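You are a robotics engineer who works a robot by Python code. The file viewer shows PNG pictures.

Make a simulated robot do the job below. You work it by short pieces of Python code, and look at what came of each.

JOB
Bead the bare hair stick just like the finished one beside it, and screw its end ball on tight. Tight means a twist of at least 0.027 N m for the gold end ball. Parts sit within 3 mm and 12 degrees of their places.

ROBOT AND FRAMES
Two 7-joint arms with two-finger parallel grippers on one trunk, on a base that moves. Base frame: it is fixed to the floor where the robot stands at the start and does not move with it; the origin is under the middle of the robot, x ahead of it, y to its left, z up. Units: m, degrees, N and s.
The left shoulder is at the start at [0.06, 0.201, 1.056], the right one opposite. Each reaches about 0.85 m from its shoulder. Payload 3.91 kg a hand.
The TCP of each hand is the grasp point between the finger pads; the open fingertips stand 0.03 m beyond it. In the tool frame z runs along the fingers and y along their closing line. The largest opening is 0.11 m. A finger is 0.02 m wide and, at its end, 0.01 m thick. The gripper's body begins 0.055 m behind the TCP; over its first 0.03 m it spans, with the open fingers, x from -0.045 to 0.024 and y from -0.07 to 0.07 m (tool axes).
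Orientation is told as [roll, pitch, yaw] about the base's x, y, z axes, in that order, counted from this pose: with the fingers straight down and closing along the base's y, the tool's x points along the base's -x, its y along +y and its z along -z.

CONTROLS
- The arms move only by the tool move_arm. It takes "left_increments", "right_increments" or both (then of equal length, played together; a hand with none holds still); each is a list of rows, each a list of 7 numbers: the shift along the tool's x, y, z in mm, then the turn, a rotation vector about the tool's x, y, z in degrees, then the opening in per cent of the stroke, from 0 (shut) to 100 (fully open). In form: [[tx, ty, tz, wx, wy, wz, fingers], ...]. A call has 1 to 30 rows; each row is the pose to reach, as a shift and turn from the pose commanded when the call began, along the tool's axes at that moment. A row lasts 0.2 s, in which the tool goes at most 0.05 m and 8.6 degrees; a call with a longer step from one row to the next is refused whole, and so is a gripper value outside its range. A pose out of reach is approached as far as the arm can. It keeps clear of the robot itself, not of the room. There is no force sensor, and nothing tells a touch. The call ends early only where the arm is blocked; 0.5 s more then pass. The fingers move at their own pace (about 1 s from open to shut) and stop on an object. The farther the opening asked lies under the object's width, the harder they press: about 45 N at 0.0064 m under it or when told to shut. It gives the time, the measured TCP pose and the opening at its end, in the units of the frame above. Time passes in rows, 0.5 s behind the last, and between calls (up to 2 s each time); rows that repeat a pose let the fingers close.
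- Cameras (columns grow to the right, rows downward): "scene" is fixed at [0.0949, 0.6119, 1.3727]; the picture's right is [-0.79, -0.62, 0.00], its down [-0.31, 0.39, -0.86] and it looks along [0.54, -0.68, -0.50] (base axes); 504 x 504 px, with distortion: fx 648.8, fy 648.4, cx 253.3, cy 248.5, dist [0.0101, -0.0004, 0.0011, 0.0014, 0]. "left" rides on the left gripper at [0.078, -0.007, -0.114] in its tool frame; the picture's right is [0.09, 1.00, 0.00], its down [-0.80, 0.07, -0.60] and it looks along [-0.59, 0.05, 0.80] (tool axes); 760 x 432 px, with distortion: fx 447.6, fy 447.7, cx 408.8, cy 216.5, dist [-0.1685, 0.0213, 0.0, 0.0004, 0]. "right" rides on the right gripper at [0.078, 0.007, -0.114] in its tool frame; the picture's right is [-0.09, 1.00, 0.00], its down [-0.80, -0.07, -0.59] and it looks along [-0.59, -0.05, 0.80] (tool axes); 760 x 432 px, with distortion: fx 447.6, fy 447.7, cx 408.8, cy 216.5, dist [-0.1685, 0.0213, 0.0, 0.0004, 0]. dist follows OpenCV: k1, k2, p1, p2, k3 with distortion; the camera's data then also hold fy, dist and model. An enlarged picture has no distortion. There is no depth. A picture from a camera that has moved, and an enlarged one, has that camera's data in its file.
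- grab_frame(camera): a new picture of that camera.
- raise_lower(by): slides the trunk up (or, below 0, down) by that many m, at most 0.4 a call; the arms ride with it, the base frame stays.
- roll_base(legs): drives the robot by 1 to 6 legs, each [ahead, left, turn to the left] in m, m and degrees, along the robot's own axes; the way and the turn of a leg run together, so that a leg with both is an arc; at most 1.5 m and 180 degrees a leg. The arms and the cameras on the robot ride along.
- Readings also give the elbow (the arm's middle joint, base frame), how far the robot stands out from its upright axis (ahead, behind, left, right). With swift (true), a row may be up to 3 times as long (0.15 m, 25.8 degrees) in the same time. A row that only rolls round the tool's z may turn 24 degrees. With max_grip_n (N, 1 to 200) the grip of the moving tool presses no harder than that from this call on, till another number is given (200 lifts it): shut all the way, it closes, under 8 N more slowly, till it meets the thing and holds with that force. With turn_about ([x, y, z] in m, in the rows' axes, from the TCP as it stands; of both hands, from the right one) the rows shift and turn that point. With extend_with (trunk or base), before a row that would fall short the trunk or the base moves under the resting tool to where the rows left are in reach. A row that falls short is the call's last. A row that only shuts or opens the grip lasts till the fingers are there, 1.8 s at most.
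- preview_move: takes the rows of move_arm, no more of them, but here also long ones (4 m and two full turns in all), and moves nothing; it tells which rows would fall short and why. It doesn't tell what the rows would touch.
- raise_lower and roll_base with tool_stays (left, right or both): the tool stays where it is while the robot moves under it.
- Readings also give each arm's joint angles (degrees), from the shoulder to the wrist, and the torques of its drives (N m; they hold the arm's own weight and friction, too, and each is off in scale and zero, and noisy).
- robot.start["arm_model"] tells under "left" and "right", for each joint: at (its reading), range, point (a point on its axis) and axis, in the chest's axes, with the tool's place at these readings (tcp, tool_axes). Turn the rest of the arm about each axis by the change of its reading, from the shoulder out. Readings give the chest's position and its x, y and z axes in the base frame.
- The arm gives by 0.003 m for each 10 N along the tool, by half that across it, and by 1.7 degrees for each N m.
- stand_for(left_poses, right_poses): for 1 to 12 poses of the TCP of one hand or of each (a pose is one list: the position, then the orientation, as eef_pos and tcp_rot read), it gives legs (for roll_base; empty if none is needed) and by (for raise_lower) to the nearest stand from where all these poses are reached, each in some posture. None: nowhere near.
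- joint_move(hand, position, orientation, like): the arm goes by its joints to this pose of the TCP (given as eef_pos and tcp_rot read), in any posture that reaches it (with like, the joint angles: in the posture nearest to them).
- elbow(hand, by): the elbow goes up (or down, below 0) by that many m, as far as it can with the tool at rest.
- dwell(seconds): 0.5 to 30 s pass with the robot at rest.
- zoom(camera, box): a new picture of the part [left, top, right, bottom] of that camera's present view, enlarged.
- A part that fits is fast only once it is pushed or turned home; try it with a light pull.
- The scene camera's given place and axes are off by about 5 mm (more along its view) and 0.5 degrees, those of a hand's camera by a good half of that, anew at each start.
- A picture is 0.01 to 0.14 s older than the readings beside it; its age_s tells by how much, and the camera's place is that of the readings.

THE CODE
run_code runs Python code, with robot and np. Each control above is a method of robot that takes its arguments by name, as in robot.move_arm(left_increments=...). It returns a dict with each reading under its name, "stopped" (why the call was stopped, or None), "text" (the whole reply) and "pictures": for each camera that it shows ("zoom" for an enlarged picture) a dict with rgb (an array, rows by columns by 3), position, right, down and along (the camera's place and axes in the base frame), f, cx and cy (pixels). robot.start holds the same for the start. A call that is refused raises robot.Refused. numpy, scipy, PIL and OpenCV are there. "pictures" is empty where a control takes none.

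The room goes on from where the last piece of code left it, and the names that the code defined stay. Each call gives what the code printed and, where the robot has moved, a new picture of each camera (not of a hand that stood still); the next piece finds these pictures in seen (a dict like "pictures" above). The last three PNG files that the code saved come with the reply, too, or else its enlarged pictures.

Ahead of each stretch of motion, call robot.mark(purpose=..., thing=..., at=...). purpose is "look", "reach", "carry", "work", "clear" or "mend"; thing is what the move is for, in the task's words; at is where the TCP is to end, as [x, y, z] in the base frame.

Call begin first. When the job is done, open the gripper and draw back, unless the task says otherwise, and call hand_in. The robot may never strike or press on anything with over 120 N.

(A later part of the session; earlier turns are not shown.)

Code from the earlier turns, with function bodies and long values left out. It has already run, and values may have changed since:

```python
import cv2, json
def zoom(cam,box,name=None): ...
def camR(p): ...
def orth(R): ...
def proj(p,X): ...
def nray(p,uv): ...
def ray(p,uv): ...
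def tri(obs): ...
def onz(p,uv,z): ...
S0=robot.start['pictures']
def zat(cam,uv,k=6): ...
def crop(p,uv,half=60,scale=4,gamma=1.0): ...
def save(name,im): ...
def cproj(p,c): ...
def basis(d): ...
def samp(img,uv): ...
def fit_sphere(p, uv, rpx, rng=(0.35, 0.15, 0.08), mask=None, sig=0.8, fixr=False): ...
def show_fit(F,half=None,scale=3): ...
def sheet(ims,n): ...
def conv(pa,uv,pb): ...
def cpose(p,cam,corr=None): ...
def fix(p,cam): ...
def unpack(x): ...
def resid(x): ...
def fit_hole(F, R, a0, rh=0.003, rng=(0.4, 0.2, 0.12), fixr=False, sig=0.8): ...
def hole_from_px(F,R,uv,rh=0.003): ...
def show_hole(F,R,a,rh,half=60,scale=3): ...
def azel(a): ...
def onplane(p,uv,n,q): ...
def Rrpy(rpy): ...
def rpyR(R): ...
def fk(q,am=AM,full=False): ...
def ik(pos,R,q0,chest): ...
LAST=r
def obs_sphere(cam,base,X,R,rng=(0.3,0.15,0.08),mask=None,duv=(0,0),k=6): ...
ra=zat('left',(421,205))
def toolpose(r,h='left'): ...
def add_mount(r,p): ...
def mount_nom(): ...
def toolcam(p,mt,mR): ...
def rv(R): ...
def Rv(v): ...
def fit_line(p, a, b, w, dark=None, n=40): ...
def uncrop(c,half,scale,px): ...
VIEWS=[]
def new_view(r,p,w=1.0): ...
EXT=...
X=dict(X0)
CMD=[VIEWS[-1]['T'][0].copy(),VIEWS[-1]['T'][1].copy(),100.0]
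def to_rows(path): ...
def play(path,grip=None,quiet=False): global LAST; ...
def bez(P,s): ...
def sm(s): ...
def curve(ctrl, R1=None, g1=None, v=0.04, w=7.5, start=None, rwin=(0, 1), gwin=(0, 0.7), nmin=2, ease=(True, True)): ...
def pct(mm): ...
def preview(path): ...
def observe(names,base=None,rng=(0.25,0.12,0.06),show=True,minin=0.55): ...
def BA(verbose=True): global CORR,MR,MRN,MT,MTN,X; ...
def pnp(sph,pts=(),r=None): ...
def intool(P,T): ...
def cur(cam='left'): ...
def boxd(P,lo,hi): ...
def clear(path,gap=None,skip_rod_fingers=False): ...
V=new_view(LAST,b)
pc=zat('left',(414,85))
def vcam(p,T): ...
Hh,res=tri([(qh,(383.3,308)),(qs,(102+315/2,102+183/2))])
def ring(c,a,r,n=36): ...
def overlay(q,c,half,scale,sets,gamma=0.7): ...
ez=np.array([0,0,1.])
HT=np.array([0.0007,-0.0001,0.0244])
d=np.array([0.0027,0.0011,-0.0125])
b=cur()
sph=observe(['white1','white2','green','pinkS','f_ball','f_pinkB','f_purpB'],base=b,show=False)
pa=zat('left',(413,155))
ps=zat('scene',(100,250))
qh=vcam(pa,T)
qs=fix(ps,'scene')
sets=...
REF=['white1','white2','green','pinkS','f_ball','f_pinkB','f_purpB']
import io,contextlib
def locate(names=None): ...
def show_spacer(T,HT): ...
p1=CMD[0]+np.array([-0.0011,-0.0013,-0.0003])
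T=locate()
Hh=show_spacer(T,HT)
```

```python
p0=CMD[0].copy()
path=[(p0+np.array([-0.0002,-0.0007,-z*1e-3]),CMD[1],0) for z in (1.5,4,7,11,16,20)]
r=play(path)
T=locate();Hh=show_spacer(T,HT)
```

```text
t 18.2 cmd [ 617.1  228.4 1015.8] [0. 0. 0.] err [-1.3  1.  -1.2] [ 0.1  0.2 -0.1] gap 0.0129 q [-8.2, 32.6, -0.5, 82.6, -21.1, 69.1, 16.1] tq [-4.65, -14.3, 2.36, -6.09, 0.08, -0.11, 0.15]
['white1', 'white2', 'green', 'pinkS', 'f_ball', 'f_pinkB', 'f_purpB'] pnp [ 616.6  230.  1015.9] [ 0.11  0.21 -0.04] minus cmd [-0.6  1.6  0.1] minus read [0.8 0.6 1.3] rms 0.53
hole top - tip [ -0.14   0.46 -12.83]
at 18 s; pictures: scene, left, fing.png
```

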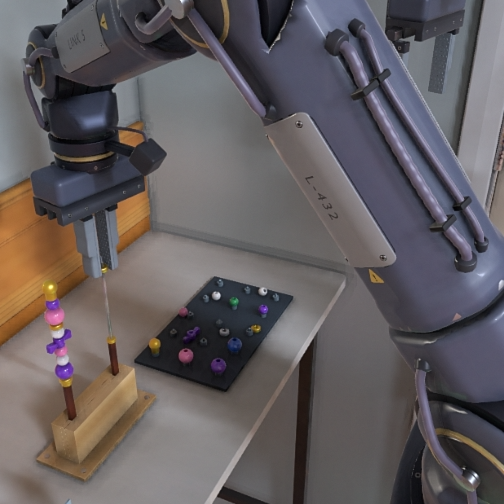

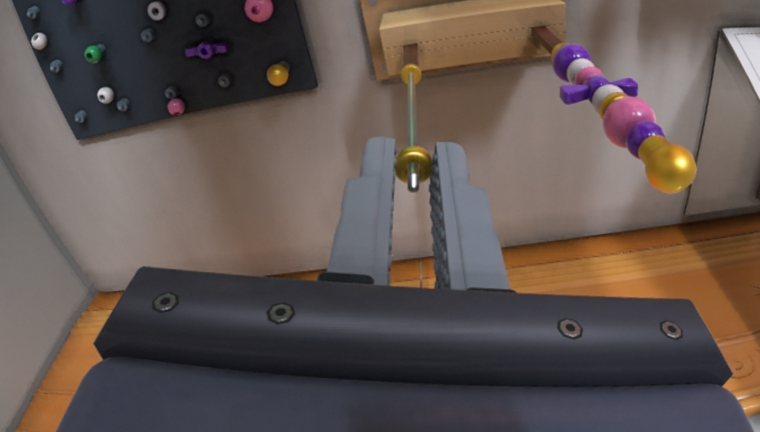

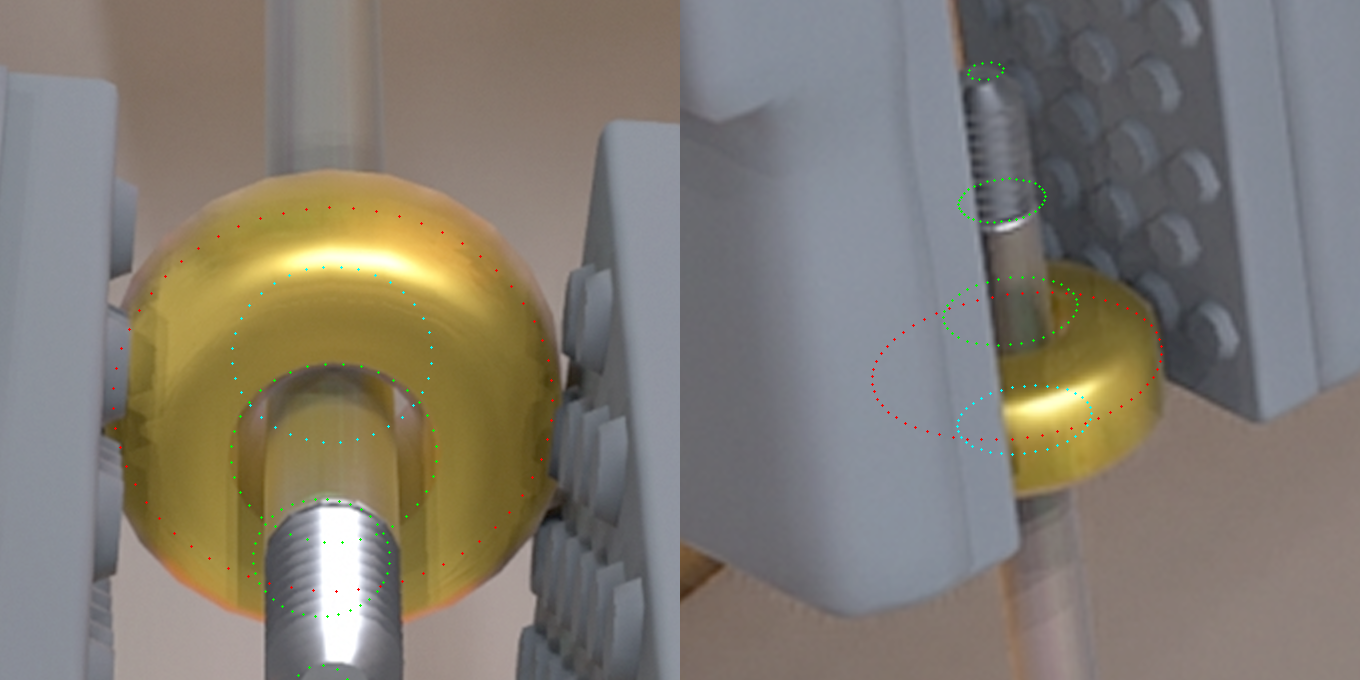

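```python
p0=CMD[0].copy();p1=np.array([p0[0],p0[1],0.973])
path=curve([p1],v=0.015);clear(path,0.013)
path+=[(p1,CMD[1],pct(32))]
r=play(path)
G=X['purpB']+[0.001,0.0005,0.0255]
path=curve([[0.545,0.229,0.985],[0.55,0.13,1.0],G+[0,0,0.10],G],Rrpy([0,0,0]))
clear(path);preview(path)
ps=zat('scene',(110,330));save('sc',ps['rgb'])
```

```text
{('finished', 'finger'): 44, ('finished', 'body'): 11, ('finished', 'cam'): 67, ('rod', 'finger'): 3, ('rod', 'body'): 22, ('rod', 'cam'): 64}
t 19.9 cmd [617.1 228.4 973. ] [0. 0. 0.] err [-0.1 -0.6  1.2] [-0.   0.4  0.1] gap 0.0321 q [-7.1, 35.6, -1.3, 85.8, -21.7, 62.7, 16.9] tq [-4.61, -15.08, 2.32, -5.54, 0.11, -0.05, 0.1]
{('finished', 'finger'): 34, ('finished', 'body'): 11, ('finished', 'cam'): 67, ('rod', 'finger'): 10, ('rod', 'body'): 21, ('rod', 'cam'): 64}
9 every row is in reach
at 20 s; pictures: scene, left, sc.png
```

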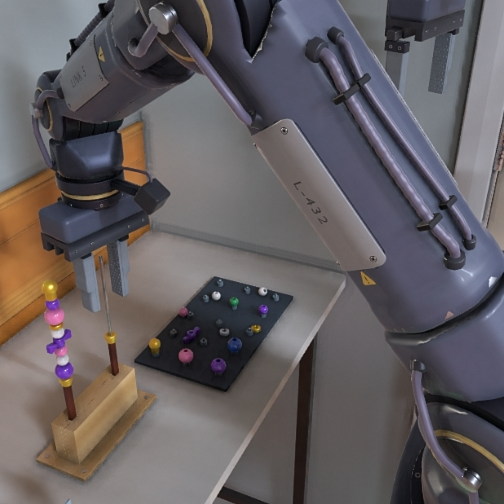

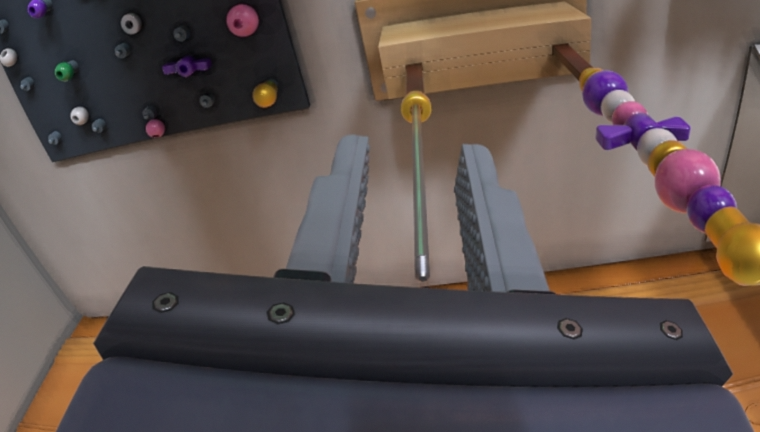

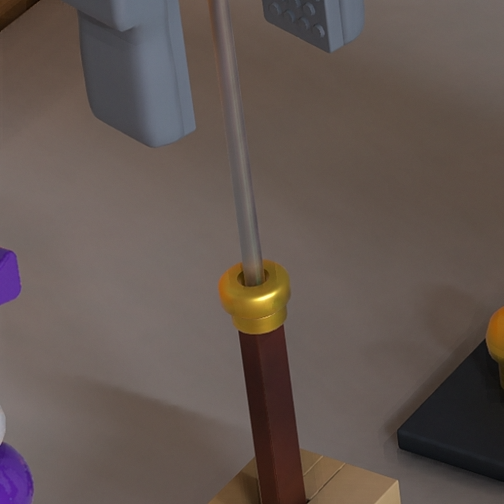

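```python
X.pop('gold1_',None)
robot.mark(purpose='reach',thing='big purple bead',at=G.tolist())
path=curve([[0.545,0.229,0.985],[0.55,0.13,1.0],G+[0,0,0.10],G],Rrpy([0,0,0]),v=0.035)
r=play(path)
def bead_in_hand(R,guess,rng=(0.25,0.12,0.06),mask=None,show=True,name='fits',ysel=None):
    # sphere centre in the tool frame, from the hand camera alone
    b=cur();qb=toolcam(b,MT,MR);p=zat('left',proj(qb,guess),6 if R<0.0075 else 5);q=toolcam(p,MT,MR);uv=proj(q,guess)
    D=np.linalg.norm(guess-MT);F=fit_sphere(p,uv,R/D*p['f']/nray(p,uv)[2],rng=rng,mask=mask)
    d=MR.T@F['d'];c=MT+d*R/np.sin(F['al'])
    print('in tool',(c*1000).round(2),'inl',round(F['inl'],2))
    return c,F,d
c,F,d=bead_in_hand(0.010,np.array([0,0,0.0255]))
save('fits',show_fit(F,200,1.5))
```

```text
t 22.3 cmd [554.2 108.1 825.2] [0. 0. 0.] err [ 0.  -1.3  0.3] [ 0.1  0.4 -0. ] gap 0.0321 q [-18.2, 52.2, -3.1, 99.8, -28.3, 37.4, 40.3] tq [-4.65, -16.13, 1.82, -2.98, 0.08, -0.11, 0.08]
in tool [ 0.07  0.55 26.09] inl 0.75
at 22 s; pictures: scene, left, fits.png
```

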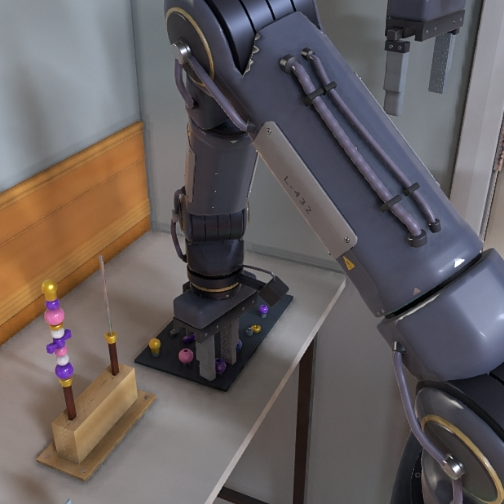

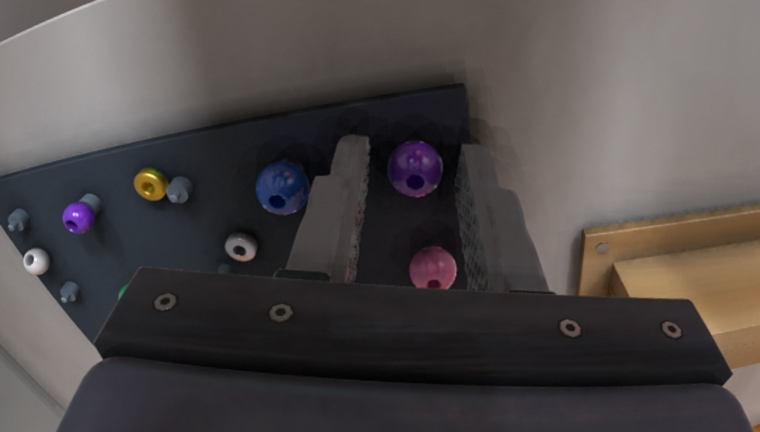

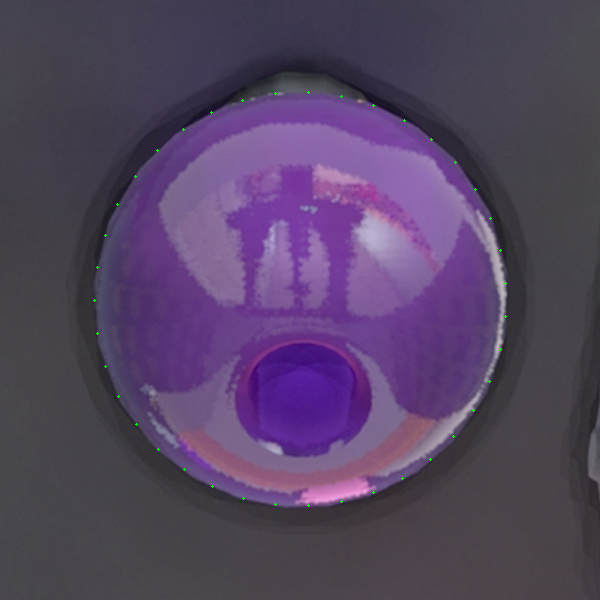

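```python
def line_plane(q,P1,P2,w):
    u1,u2=proj(q,P1),proj(q,P2);D=np.linalg.norm(P1-q['position'])
    a,b_,ww=fit_line(q,u1,u2,w/D*q['f']/nray(q,u1)[2])
    n=np.cross(ray(q,a),ray(q,b_));n/=np.linalg.norm(n)
    if n@q['right']<0:n=-n
    return n,q['position'],a,b_,ww
def rod_scene(z1=0.009,z2=0.04):
    qs=fix(zat('scene',proj(fix(S0['scene'],'scene'),X['tip']-[0,0,0.015])),'scene')
    P1,P2=X['tip']-[0,0,z1],X['tip']-[0,0,z2]
    n,o,a,b_,ww=line_plane(qs,P1,P2,0.004);print('scene rod offset mm',round(-n@(P1-o)*1000,2),round(-n@(P2-o)*1000,2),np.round(ww,1));return n,o,qs
rod_scene()
p1=CMD[0]+[0,0.0004,0]
r=play([(p1,CMD[1],pct(26)),(p1,CMD[1],0)],grip=8)
c,F,d=bead_in_hand(0.010,np.array([0,0,0.026]))
assert 0.018<r['left_finger_gap']<0.021
H=X['tip']+[0,0,0.006+0.0095+c[2]]+[c[0]+0.0008,0,0];p0=CMD[0]
path=curve([p0+[0,0,0.16],[0.575,0.14,1.09],H+[0,-0.005,0.04],H],Rrpy([0,0,0]),v=0.035)
clear(path,0.02)
robot.mark(purpose='carry',thing='big purple bead onto the bare hair stick',at=[float(H[0]),float(H[1]),0.973])
r=play(path)
```

```text
scene rod offset mm -0.05 -0.07 [22.1 21.1]
t 24.1 cmd [554.2 108.5 825.2] [0. 0. 0.] err [-0.7  0.   2.7] [-0.1  0.3  0.1] gap 0.019 q [-18.0, 51.9, -3.1, 100.0, -28.2, 37.3, 40.1] tq [-4.39, -14.81, 1.83, -2.51, 0.16, -0.02, 0.1]
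in tool [ 0.54 -0.04 26.52] inl 0.76
{('finished', 'finger'): 48, ('finished', 'body'): 79, ('finished', 'cam'): 123, ('rod', 'finger'): 14, ('rod', 'body'): 39, ('rod', 'cam'): 130}
t 26.9 cmd [ 617.3  229.5 1046.3] [0. 0. 0.] err [-0.7 -0.8 -0. ] [-0.  0.  0.] gap 0.019 q [-9.6, 30.7, -0.6, 79.6, -20.3, 73.9, 15.5] tq [-4.68, -13.97, 1.93, -5.48, 0.0, -0.13, 0.16]
at 27 s; pictures: scene, left, 166_zoom.png, 169_zoom.png
```

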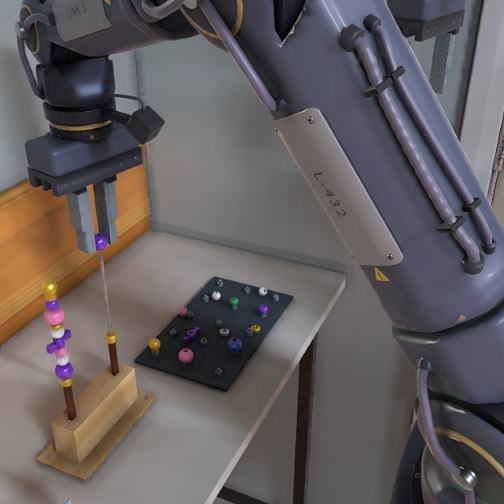

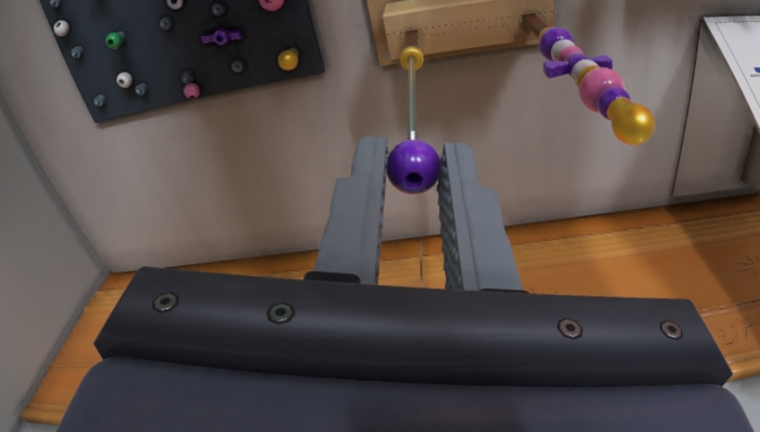

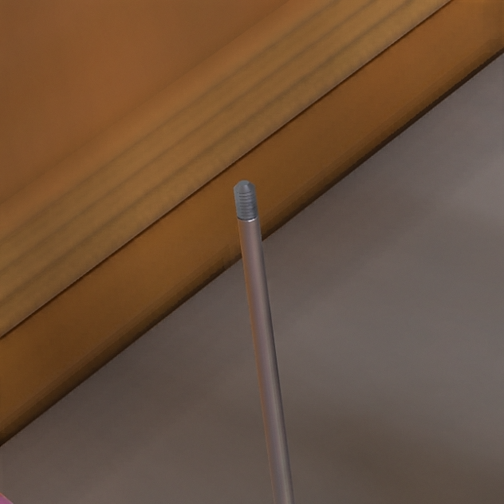

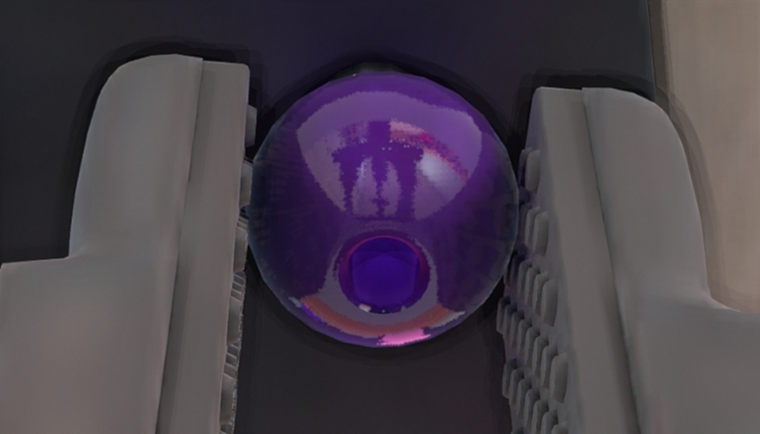

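```python
def measure_bead(R,c0,a_tool=None,smask=None,hole=True,refs=None,hmask=None):
    T=locate(refs)
    c,F,d=bead_in_hand(R,c0,mask=hmask);qh=vcam(F['p'],T);B0=T[0]+T[1]@c
    at=np.array([0,0,-1.]) if a_tool is None else np.array(a_tool)
    if hole:
        ac,rh=fit_hole(F,R,MR@at,rh=0.0031,rng=(0.3,0.15,0.08));at=MR.T@ac;print('hole axis tool',at.round(3),'rim',round(rh*1000,2))
    a=T[1]@at;print('axis world',a.round(3),'tilt',round(np.degrees(np.arccos(a[2])),1))
    ps=zat('scene',proj(fix(S0['scene'],'scene'),B0-[0,0,0.008]));qs=fix(ps,'scene');uv=proj(qs,B0);D=np.linalg.norm(B0-qs['position'])
    smask=smask or (lambda pu,cc:(pu[:,0]-cc[0])>-0.1*R/D*ps['f'])
    Fs=fit_sphere(ps,uv,R/D*ps['f']/nray(ps,uv)[2],rng=(0.2,0.1,0.06),mask=smask,fixr=True)
    B,res=tri([(qh,F['uv']),(qs,Fs['uv'])]);print('B(hand)-tip',((B0-X['tip'])*1000).round(2),'B(tri)-tip',((B-X['tip'])*1000).round(2),res.round(2),'inl',round(Fs['inl'],2))
    ns,os_,a1,a2,ww=line_plane(qs,X['tip']-[0,0,0.009],X['tip']-[0,0,0.03],0.004)
    es=-ns@(X['tip']-[0,0,0.009]-os_)
    h=np.sqrt(R*R-0.0033**2);M=B-a*h
    out=dict(T=T,c=c,B=B,B0=B0,a=a,at=at,M=M)
    sets=[(ring(B+a*h,a,0.0031),(0,255,0)),(ring(M,a,0.0031),(0,255,255)),(ring(X['neck'],ez,0.002),(255,255,0)),(ring(X['tip'],ez,0.0008,12),(255,255,0)),(ring(X['tip']-[0,0,0.02],ez,0.002),(255,255,0))]
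    dv=(B-qs['position'])/np.linalg.norm(B-qs['position']);dh=(B-qh['position'])/np.linalg.norm(B-qh['position'])
    save('fing',np.hstack([overlay(qh,F['uv']-[0,20],200,1.7,sets+[(ring(B,dh,R,60),(255,0,0))]),overlay(qs,Fs['uv']+[0,35],100,3.4,sets+[(ring(B,dv,R,60),(255,0,0))])]))
    print('rod scene offset',round(es*1000,2),'| mouth - tip',((M-X['tip'])*1000).round(2))
    return out
m=measure_bead(0.010,c)
```

```text
['white1', 'white2', 'green', 'pinkS', 'f_ball', 'f_pinkB', 'f_purpB'] pnp [ 617.4  229.8 1047.6] [ 0.01 -0.   -0.02] minus cmd [0.1 0.4 1.3] minus read [0.8 1.1 1.3] rms 0.55
in tool [ 0.01  0.07 27.37] inl 0.63
hole axis tool [ 0.017  0.006 -1.   ] rim 3.11
axis world [-0.017  0.006  1.   ] tilt 1.1
B(hand)-tip [ 1.42  0.42 15.96] B(tri)-tip [ 0.84  0.4  17.11] [0.09 0.09] inl 0.89
rod scene offset -0.07 | mouth - tip [1.   0.34 7.67]
at 27 s; pictures: fing.png
```

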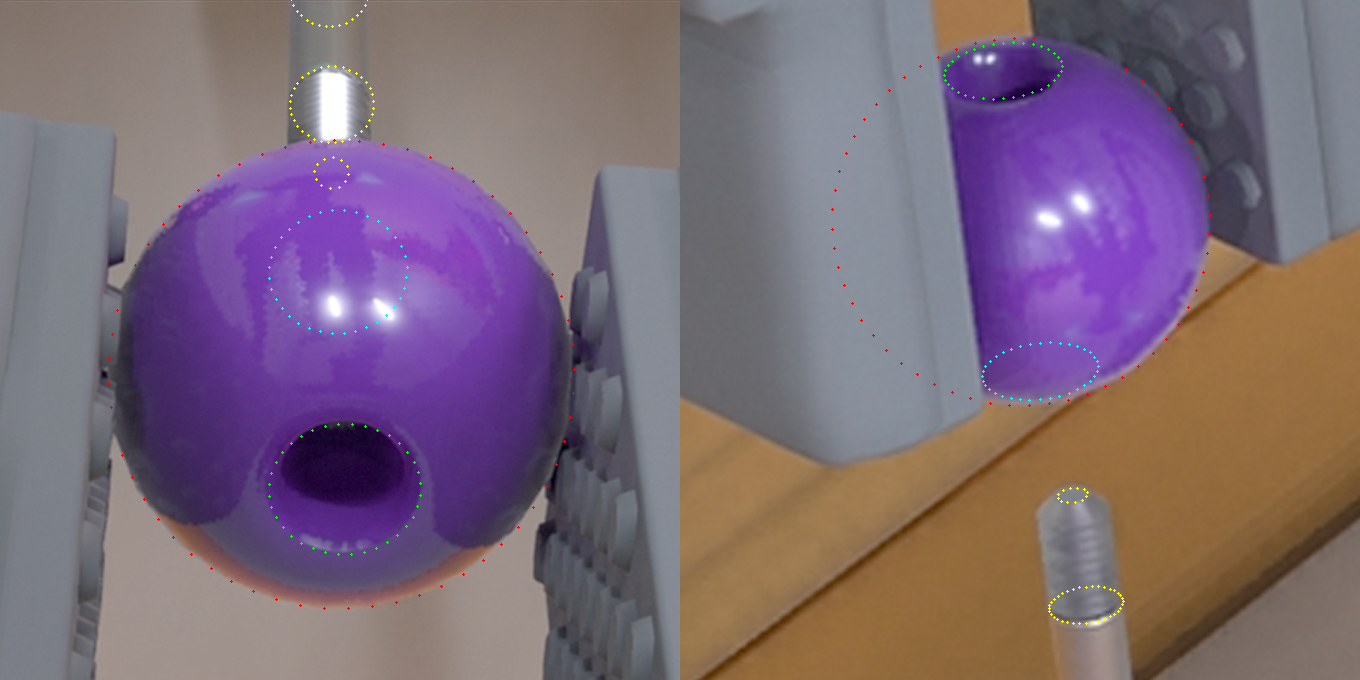

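```python
def approach(m,zto=0.0018,gain=0.9):
    e=m['M']-X['tip'];d=np.r_[-gain*e[:2],min(0,zto-e[2])]
    p0=CMD[0].copy();n=max(1,int(np.ceil(abs(d[2])/0.005)))
    return play([(p0+d*[min(1,1.6*k/n),min(1,1.6*k/n),sm(0.15+0.85*k/n)],CMD[1],0) for k in range(1,n+1)])
def thread_on(m,depth,R1=None):
    e=(m['M']+m['B'])/2-X['tip'];p0=CMD[0].copy();zs=[1.5,4,7,11,16,22,29]
    zs=[z for z in zs if z<depth*1000-1.5]+[depth*1000]
    return play([(p0+np.r_[-0.9*e[:2],-z*1e-3],CMD[1],0) for z in zs])
approach(m);m=measure_bead(0.010,m['c'])
e=m['M']-X['tip']
if np.linalg.norm(e[:2])<0.0011:
    thread_on(m,0.028);m=measure_bead(0.010,m['c'],hole=False)
```

```text
t 27.6 cmd [ 616.4  229.2 1040.5] [0. 0. 0.] err [-0.2  2.3  0.9] [-0.  0.  0.] gap 0.019 q [-9.4, 30.8, -0.7, 80.5, -20.4, 72.8, 15.6] tq [-4.41, -13.48, 2.14, -5.73, 0.13, -0.13, 0.12]
['white1', 'white2', 'green', 'pinkS', 'f_ball', 'f_pinkB', 'f_purpB'] pnp [ 615.9  230.5 1041.4] [ 0.02  0.01 -0.03] minus cmd [-0.4  1.3  0.9] minus read [-0.3 -1.  -0. ] rms 0.56
in tool [ 0.14  0.05 27.17] inl 0.64
hole axis tool [ 0.017  0.006 -1.   ] rim 3.1
axis world [-0.017  0.005  1.   ] tilt 1.0
B(hand)-tip [-0.16  1.03  9.92] B(tri)-tip [-0.95  0.96 11.35] [0.03 0.03] inl 0.94
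rod scene offset -0.03 | mouth - tip [-0.79  0.91  1.91]
at 28 s; pictures: scene, left, fing.png
```

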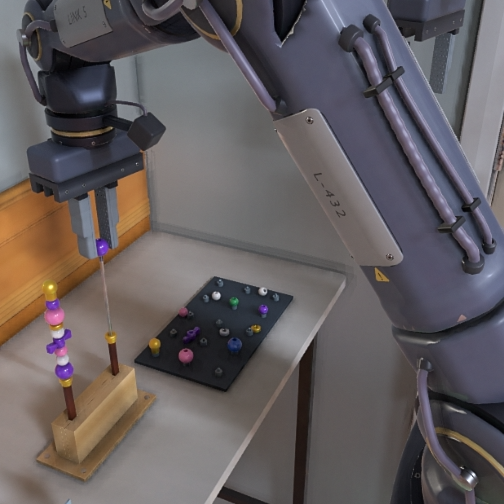

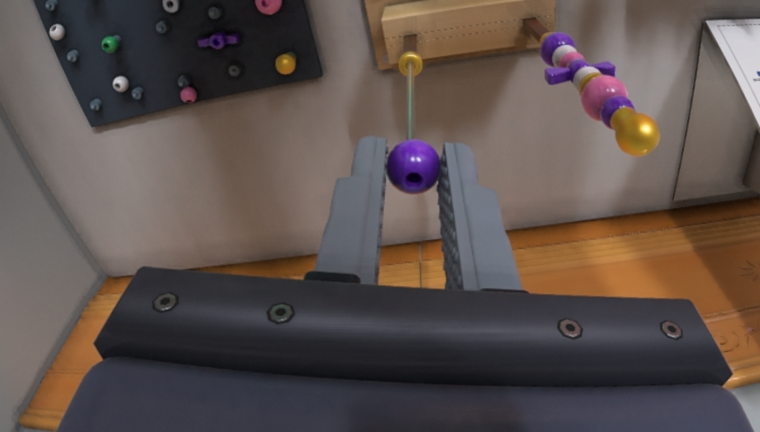

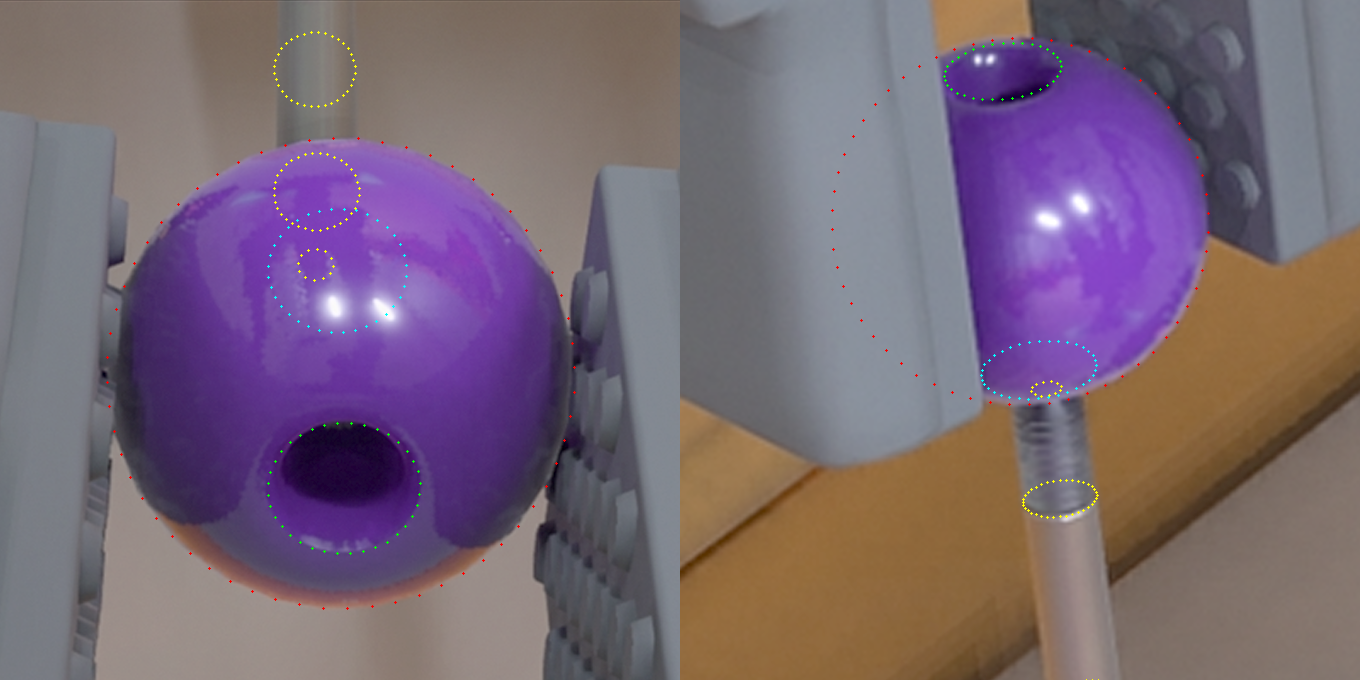

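```python
thread_on(m,0.028);m=measure_bead(0.010,m['c'],hole=False)
```

```text
t 29.6 cmd [ 617.1  228.3 1012.5] [0. 0. 0.] err [-1.8  1.  -0.9] [ 0.  -0.   0.1] gap 0.019 q [-8.6, 32.5, -1.2, 83.2, -20.8, 68.3, 16.1] tq [-4.59, -13.72, 2.19, -6.05, 0.12, -0.05, 0.15]
['white1', 'white2', 'green', 'pinkS', 'f_ball', 'f_purpB'] pnp [ 616.   230.  1012.7] [ 0.03 -0.01  0.03] minus cmd [-1.2  1.7  0.3] minus read [0.7 0.7 1.1] rms 0.45
in tool [ 0.22  0.04 27.05] inl 0.59
axis world [-0.    -0.001  1.   ] tilt 0.0
B(hand)-tip [ -0.17   0.62 -18.65] B(tri)-tip [ -0.68   0.58 -17.73] [0.03 0.03] inl 0.83
rod scene offset -0.71 | mouth - tip [ -0.67   0.58 -27.17]
at 30 s; pictures: scene, left, fing.png
```

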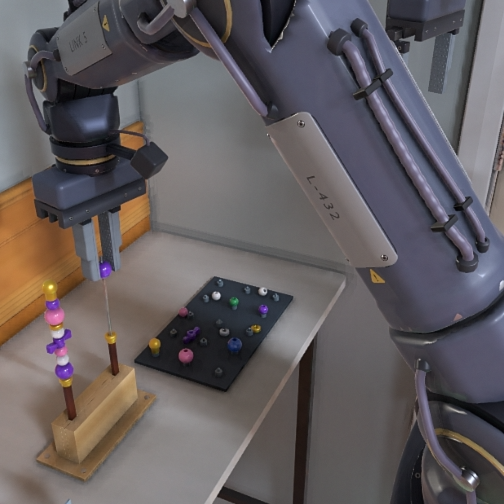

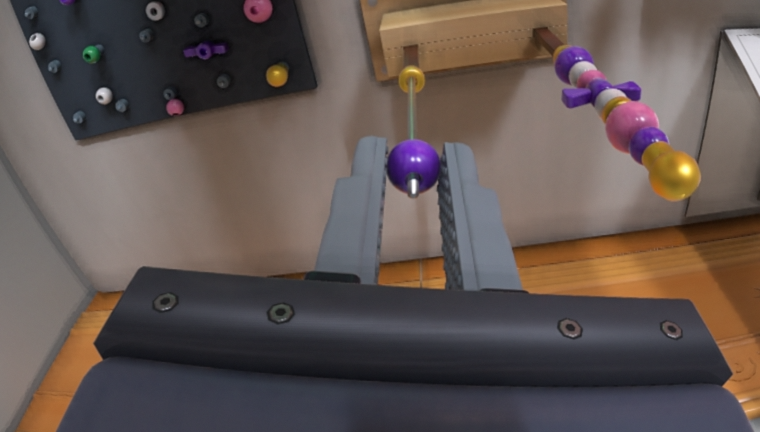

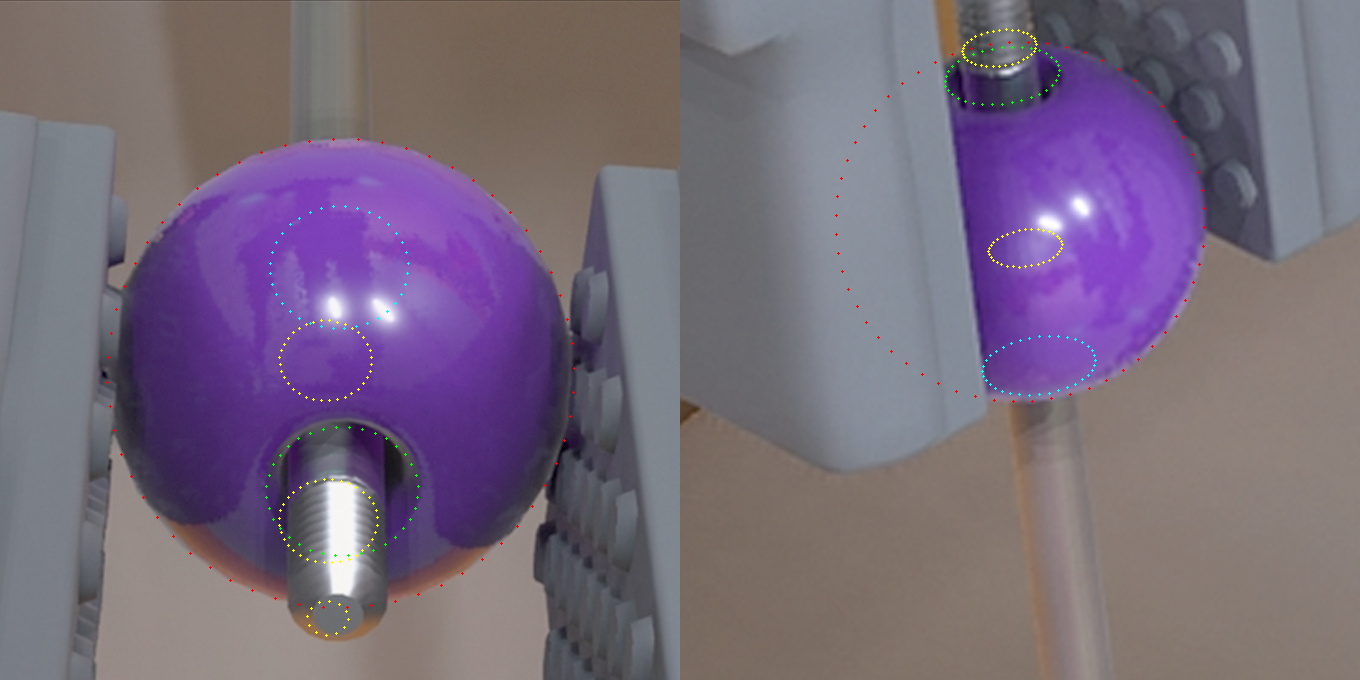

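```python
def lower_release(z=0.973,open_mm=28,dxy=(0,0),gap=0.02):
    p0=CMD[0].copy();p1=np.array([p0[0]+dxy[0],p0[1]+dxy[1],z])
    path=curve([p1],v=0.015);path+=[(p1,CMD[1],pct(open_mm))]
    return play(path)
lower_release(0.973,32,(0.0003,-0.0003))
ps=zat('scene',(110,325));save('sc',ps['rgb'])
G=X['white1']+[0.001,0.0008,0.0262]
path=curve([[0.69,0.229,0.985],[0.685,0.12,1.0],G+[0,0,0.12],G],Rrpy([0,0,45]),pct(26),v=0.035,rwin=(0.25,0.85),gwin=(0.3,0.7))
clear(path);preview(path)
```

```text
t 31.1 cmd [617.4 228.  973. ] [0. 0. 0.] err [-0.9  0.5  0.3] [ 0.1  0.1 -0. ] gap 0.0322 q [-7.5, 35.4, -1.8, 86.1, -21.5, 62.4, 16.7] tq [-4.54, -14.91, 2.23, -5.38, 0.13, -0.09, 0.11]
{('finished', 'finger'): 35, ('finished', 'body'): 11, ('finished', 'cam'): 66, ('rod', 'finger'): 10, ('rod', 'body'): 22, ('rod', 'cam'): 58}
13 every row is in reach
at 31 s; pictures: scene, left, sc.png
```

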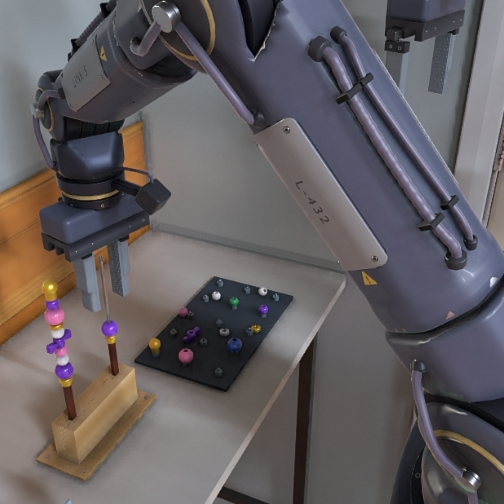

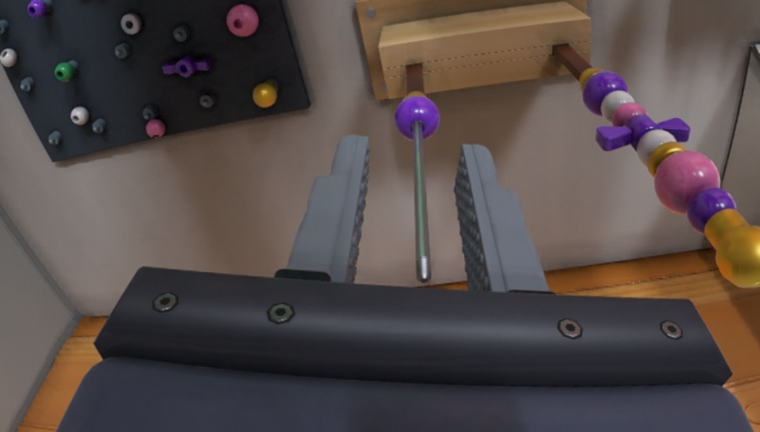

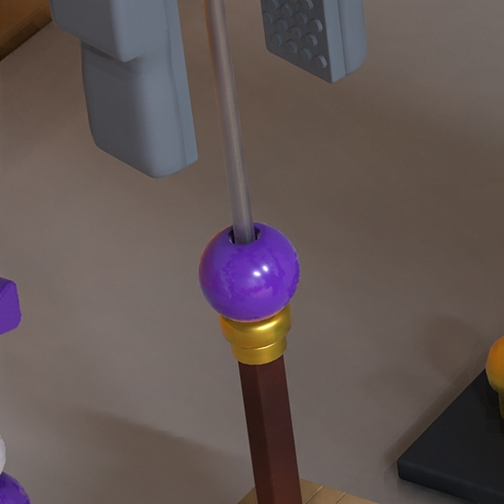

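```python
G1=G+[0,0,0.002]
path=curve([[0.69,0.229,0.985],[0.685,0.12,1.0],G1+[0,0,0.12],G1],Rrpy([0,0,45]),pct(26),v=0.035,rwin=(0.25,0.85),gwin=(0.3,0.7))
robot.mark(purpose='reach',thing='white bead',at=G.tolist())
r=play(path)
c,F,d=bead_in_hand(0.007,np.array([0,0,0.029]));save('fits',F['p']['rgb'])
ac,rh=fit_hole(F,0.007,MR@[0,0,-1],rh=0.0031,rng=(0.3,0.15,0.08));print(MR.T@ac,rh)
b=cur();V=new_view(LAST,b);V['sph']=observe(['white1','white2','green','pinkS','purpS','pinkB','blueB','ball'],base=b)
```

```text
t 34.2 cmd [678.2 -26.9 818.7] [ 0.  0. 45.] err [-0.8 -0.4 -0.3] [-0.    0.14  0.1 ] gap 0.0264 q [-27.9, 77.2, -8.1, 52.0, -11.6, 60.3, 77.2] tq [-5.79, -21.32, 1.05, -5.47, 0.05, -0.17, 0.1]
in tool [ 0.53  0.27 28.24] inl 1.0
[ 0.0245 -0.0026 -0.9997] 0.0031854324499751216
white1 [-15.   -7.7] 14.05 1.0
green [-15.1 -11. ] 14.02 0.82
pinkS [-10.1 -10.4] 13.85 0.23
pinkB [-10.1  -7. ] 19.95 0.86
ball [1.4 9.2] 16.56 0.38
at 34 s; pictures: scene, left, fits.png
```

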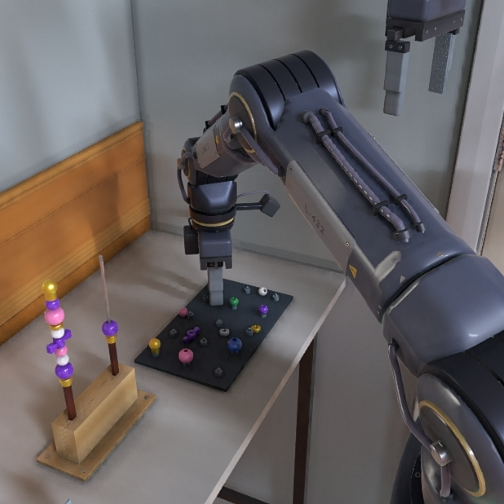

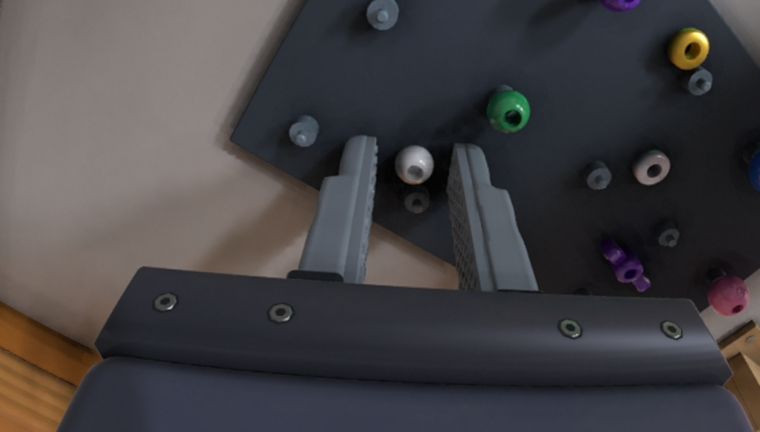

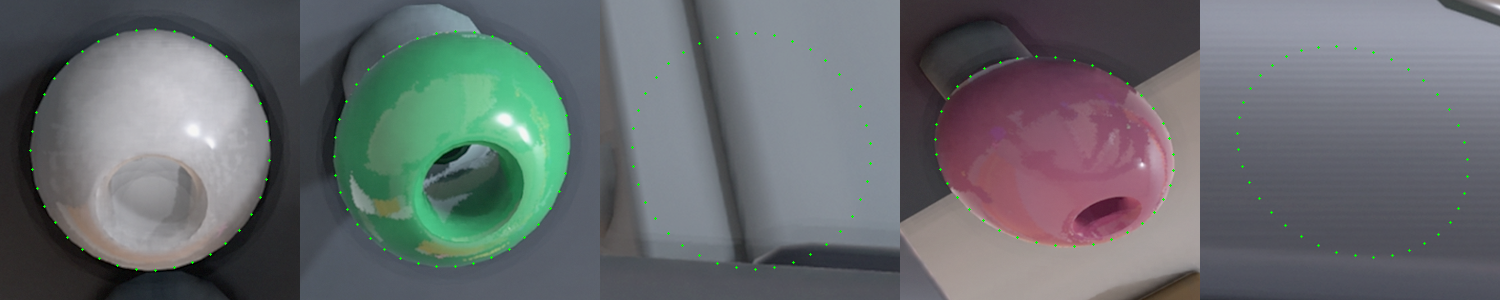

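```python
def settle_close(c,want,via,grip=8):
    p1=CMD[0]+CMD[1]@(np.array(c)-np.array(want))
    return play([(p1,CMD[1],CMD[2]),(p1,CMD[1],pct(via)),(p1,CMD[1],0)],grip=grip)
BIAS=np.array([-0.0005,0.0009,0.0007])
def hover_for(c,R1,h,above=0.005):
    return X['tip']+[0,0,above+h]-R1@c-BIAS
r=settle_close(c,[c[0],0,0.0262],20)
c,F,d=bead_in_hand(0.007,np.array([0.0005,0,0.0262]));assert 0.012<r['left_finger_gap']<0.015
ac,rh=fit_hole(F,0.007,MR@[0,0,-1],rh=0.0031,rng=(0.3,0.15,0.08));print(MR.T@ac,rh)
R1=Rrpy([0,0,0]);H=hover_for(c,R1,0.0062);p0=CMD[0]
path=curve([p0+[0,0,0.17],[0.65,0.10,1.10],H+[0,-0.005,0.04],H],R1,v=0.035,rwin=(0.1,0.8))
clear(path,0.014)
robot.mark(purpose='carry',thing='white bead onto the bare hair stick',at=[float(H[0]),float(H[1]),0.973])
r=play(path)
REF=['white2','green','pinkS','ball','f_ball','f_pinkB','f_purpB']
m=measure_bead(0.007,c)
```

```text
t 36.9 cmd [678.  -26.7 816.6] [ 0.  0. 45.] err [0.5 0.7 0.7] [-0.07  0.21  0.1 ] gap 0.0131 q [-27.7, 77.3, -8.1, 51.8, -11.5, 60.3, 77.0] tq [-6.25, -20.66, 0.99, -5.45, 0.09, -0.1, 0.11]
in tool [ 0.56 -0.03 26.06] inl 0.85
[-0.0003 -0.0196 -0.9998] 0.0031461077457376734
{('finished', 'finger'): 52, ('finished', 'body'): 74, ('finished', 'cam'): 119, ('rod', 'finger'): 7, ('rod', 'body'): 90, ('rod', 'cam'): 126}
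t 40.3 cmd [ 617.   228.6 1040.9] [-0.  0. -0.] err [-0.7  0.4 -0.4] [ 0.1  0.2 -0. ] gap 0.0132 q [-10.9, 31.1, -3.0, 80.2, -19.2, 72.8, 14.7] tq [-4.47, -14.1, 1.82, -5.53, 0.13, -0.11, 0.16]
['white2', 'green', 'pinkS', 'ball', 'f_ball', 'f_pinkB', 'f_purpB'] pnp [ 616.8  229.4 1041. ] [ 0.09  0.23 -0.07] minus cmd [-0.2  0.8  0.2] minus read [0.5 0.4 0.5] rms 0.59
in tool [-0.24  0.06 27.5 ] inl 0.66
hole axis tool [-0.013 -0.03  -0.999] rim 3.15
axis world [ 0.017 -0.031  0.999] tilt 2.0
B(hand)-tip [1.01 0.05 9.24] B(tri)-tip [ 0.41 -0.01 10.32] [0.02 0.02] inl 1.0
rod scene offset -0.07 | mouth - tip [0.3  0.18 4.15]
at 40 s; pictures: scene, left, fing.png
```

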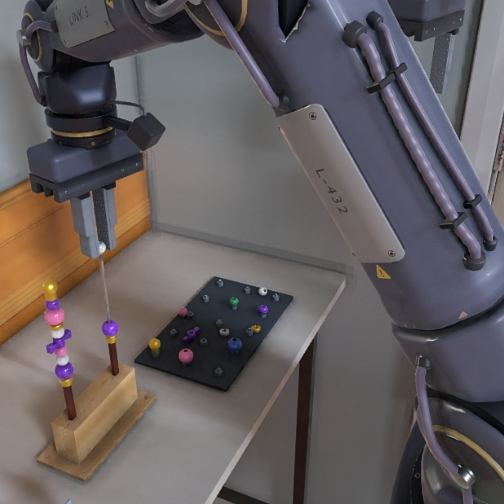

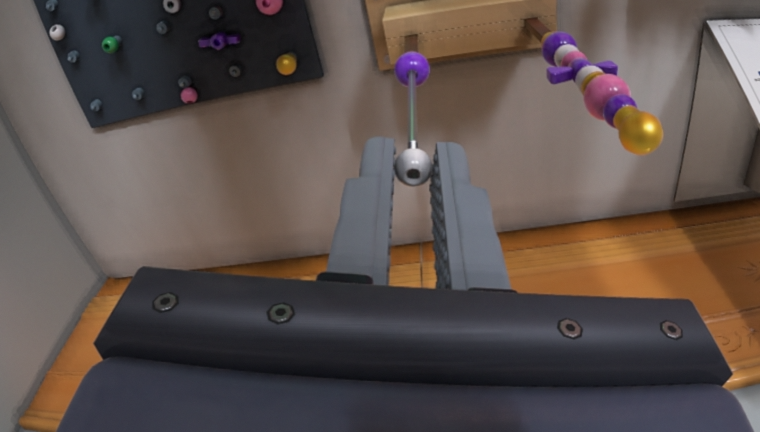

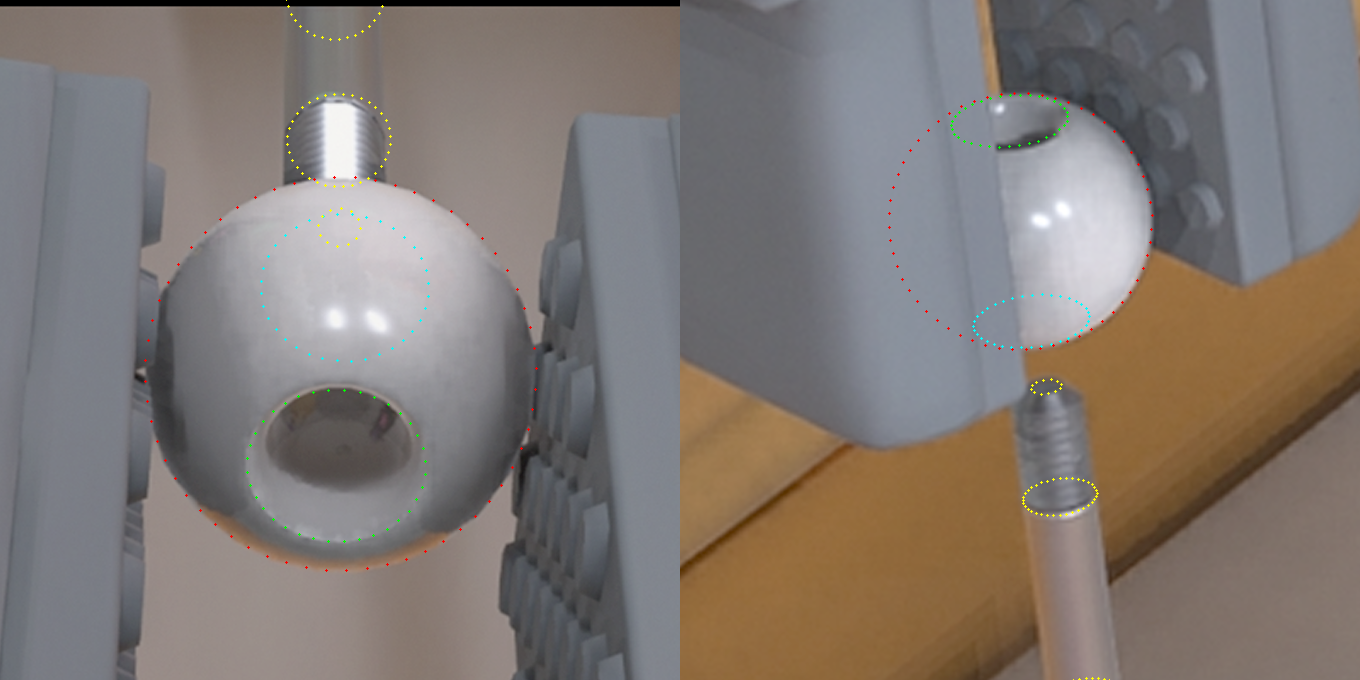

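```python
def thread_on(m,depth,extra=(0,0),zs=None):
    e=(m['M']+m['B'])/2-X['tip'];p0=CMD[0].copy();gap=(m['M'][2]-X['tip'][2])*1000
    zs=[max(1.0,gap-1.5)];v=2.5
    while zs[-1]+v<depth*1000-1: zs.append(zs[-1]+v);v+=0.9
    zs.append(depth*1000)
    return play([(p0+np.r_[-0.9*e[:2]+np.array(extra),-z*1e-3],CMD[1],0) for z in zs])
def still_in_hand(m,R):
    c,F,d=bead_in_hand(R,m['c']);d0=(m['c']-MT)/np.linalg.norm(m['c']-MT);s=np.linalg.norm(np.cross(d,d0))*np.linalg.norm(c-MT)*1000
    print('shift in hand mm',round(s,2));save('fing',F['p']['rgb']);return s
thread_on(m,0.025,extra=(0.0002,-0.0005))
if still_in_hand(m,0.007)<0.5:
    lower_release(0.973,28,(0.0003,-0.0003))
    ps=zat('scene',(110,320));save('sc',ps['rgb'])
```

```text
t 41.9 cmd [ 616.9  228.  1015.9] [-0.  0. -0.] err [-1.2  0.8 -0.1] [ 0.   0.2 -0. ] gap 0.0132 q [-10.2, 32.5, -3.4, 82.7, -19.5, 68.8, 15.1] tq [-4.49, -14.1, 2.06, -5.62, 0.07, -0.11, 0.12]
in tool [-0.04  0.04 27.12] inl 0.73
shift in hand mm 0.02
t 43.6 cmd [617.2 227.7 973. ] [-0.  0. -0.] err [-1.4  1.8  1. ] [ 0.1  0.3 -0. ] gap 0.0287 q [-7.6, 35.4, -2.2, 85.8, -21.2, 62.7, 16.3] tq [-4.35, -14.63, 2.05, -5.67, 0.09, -0.03, 0.11]
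at 44 s; pictures: scene, left, fing.png, sc.png
```

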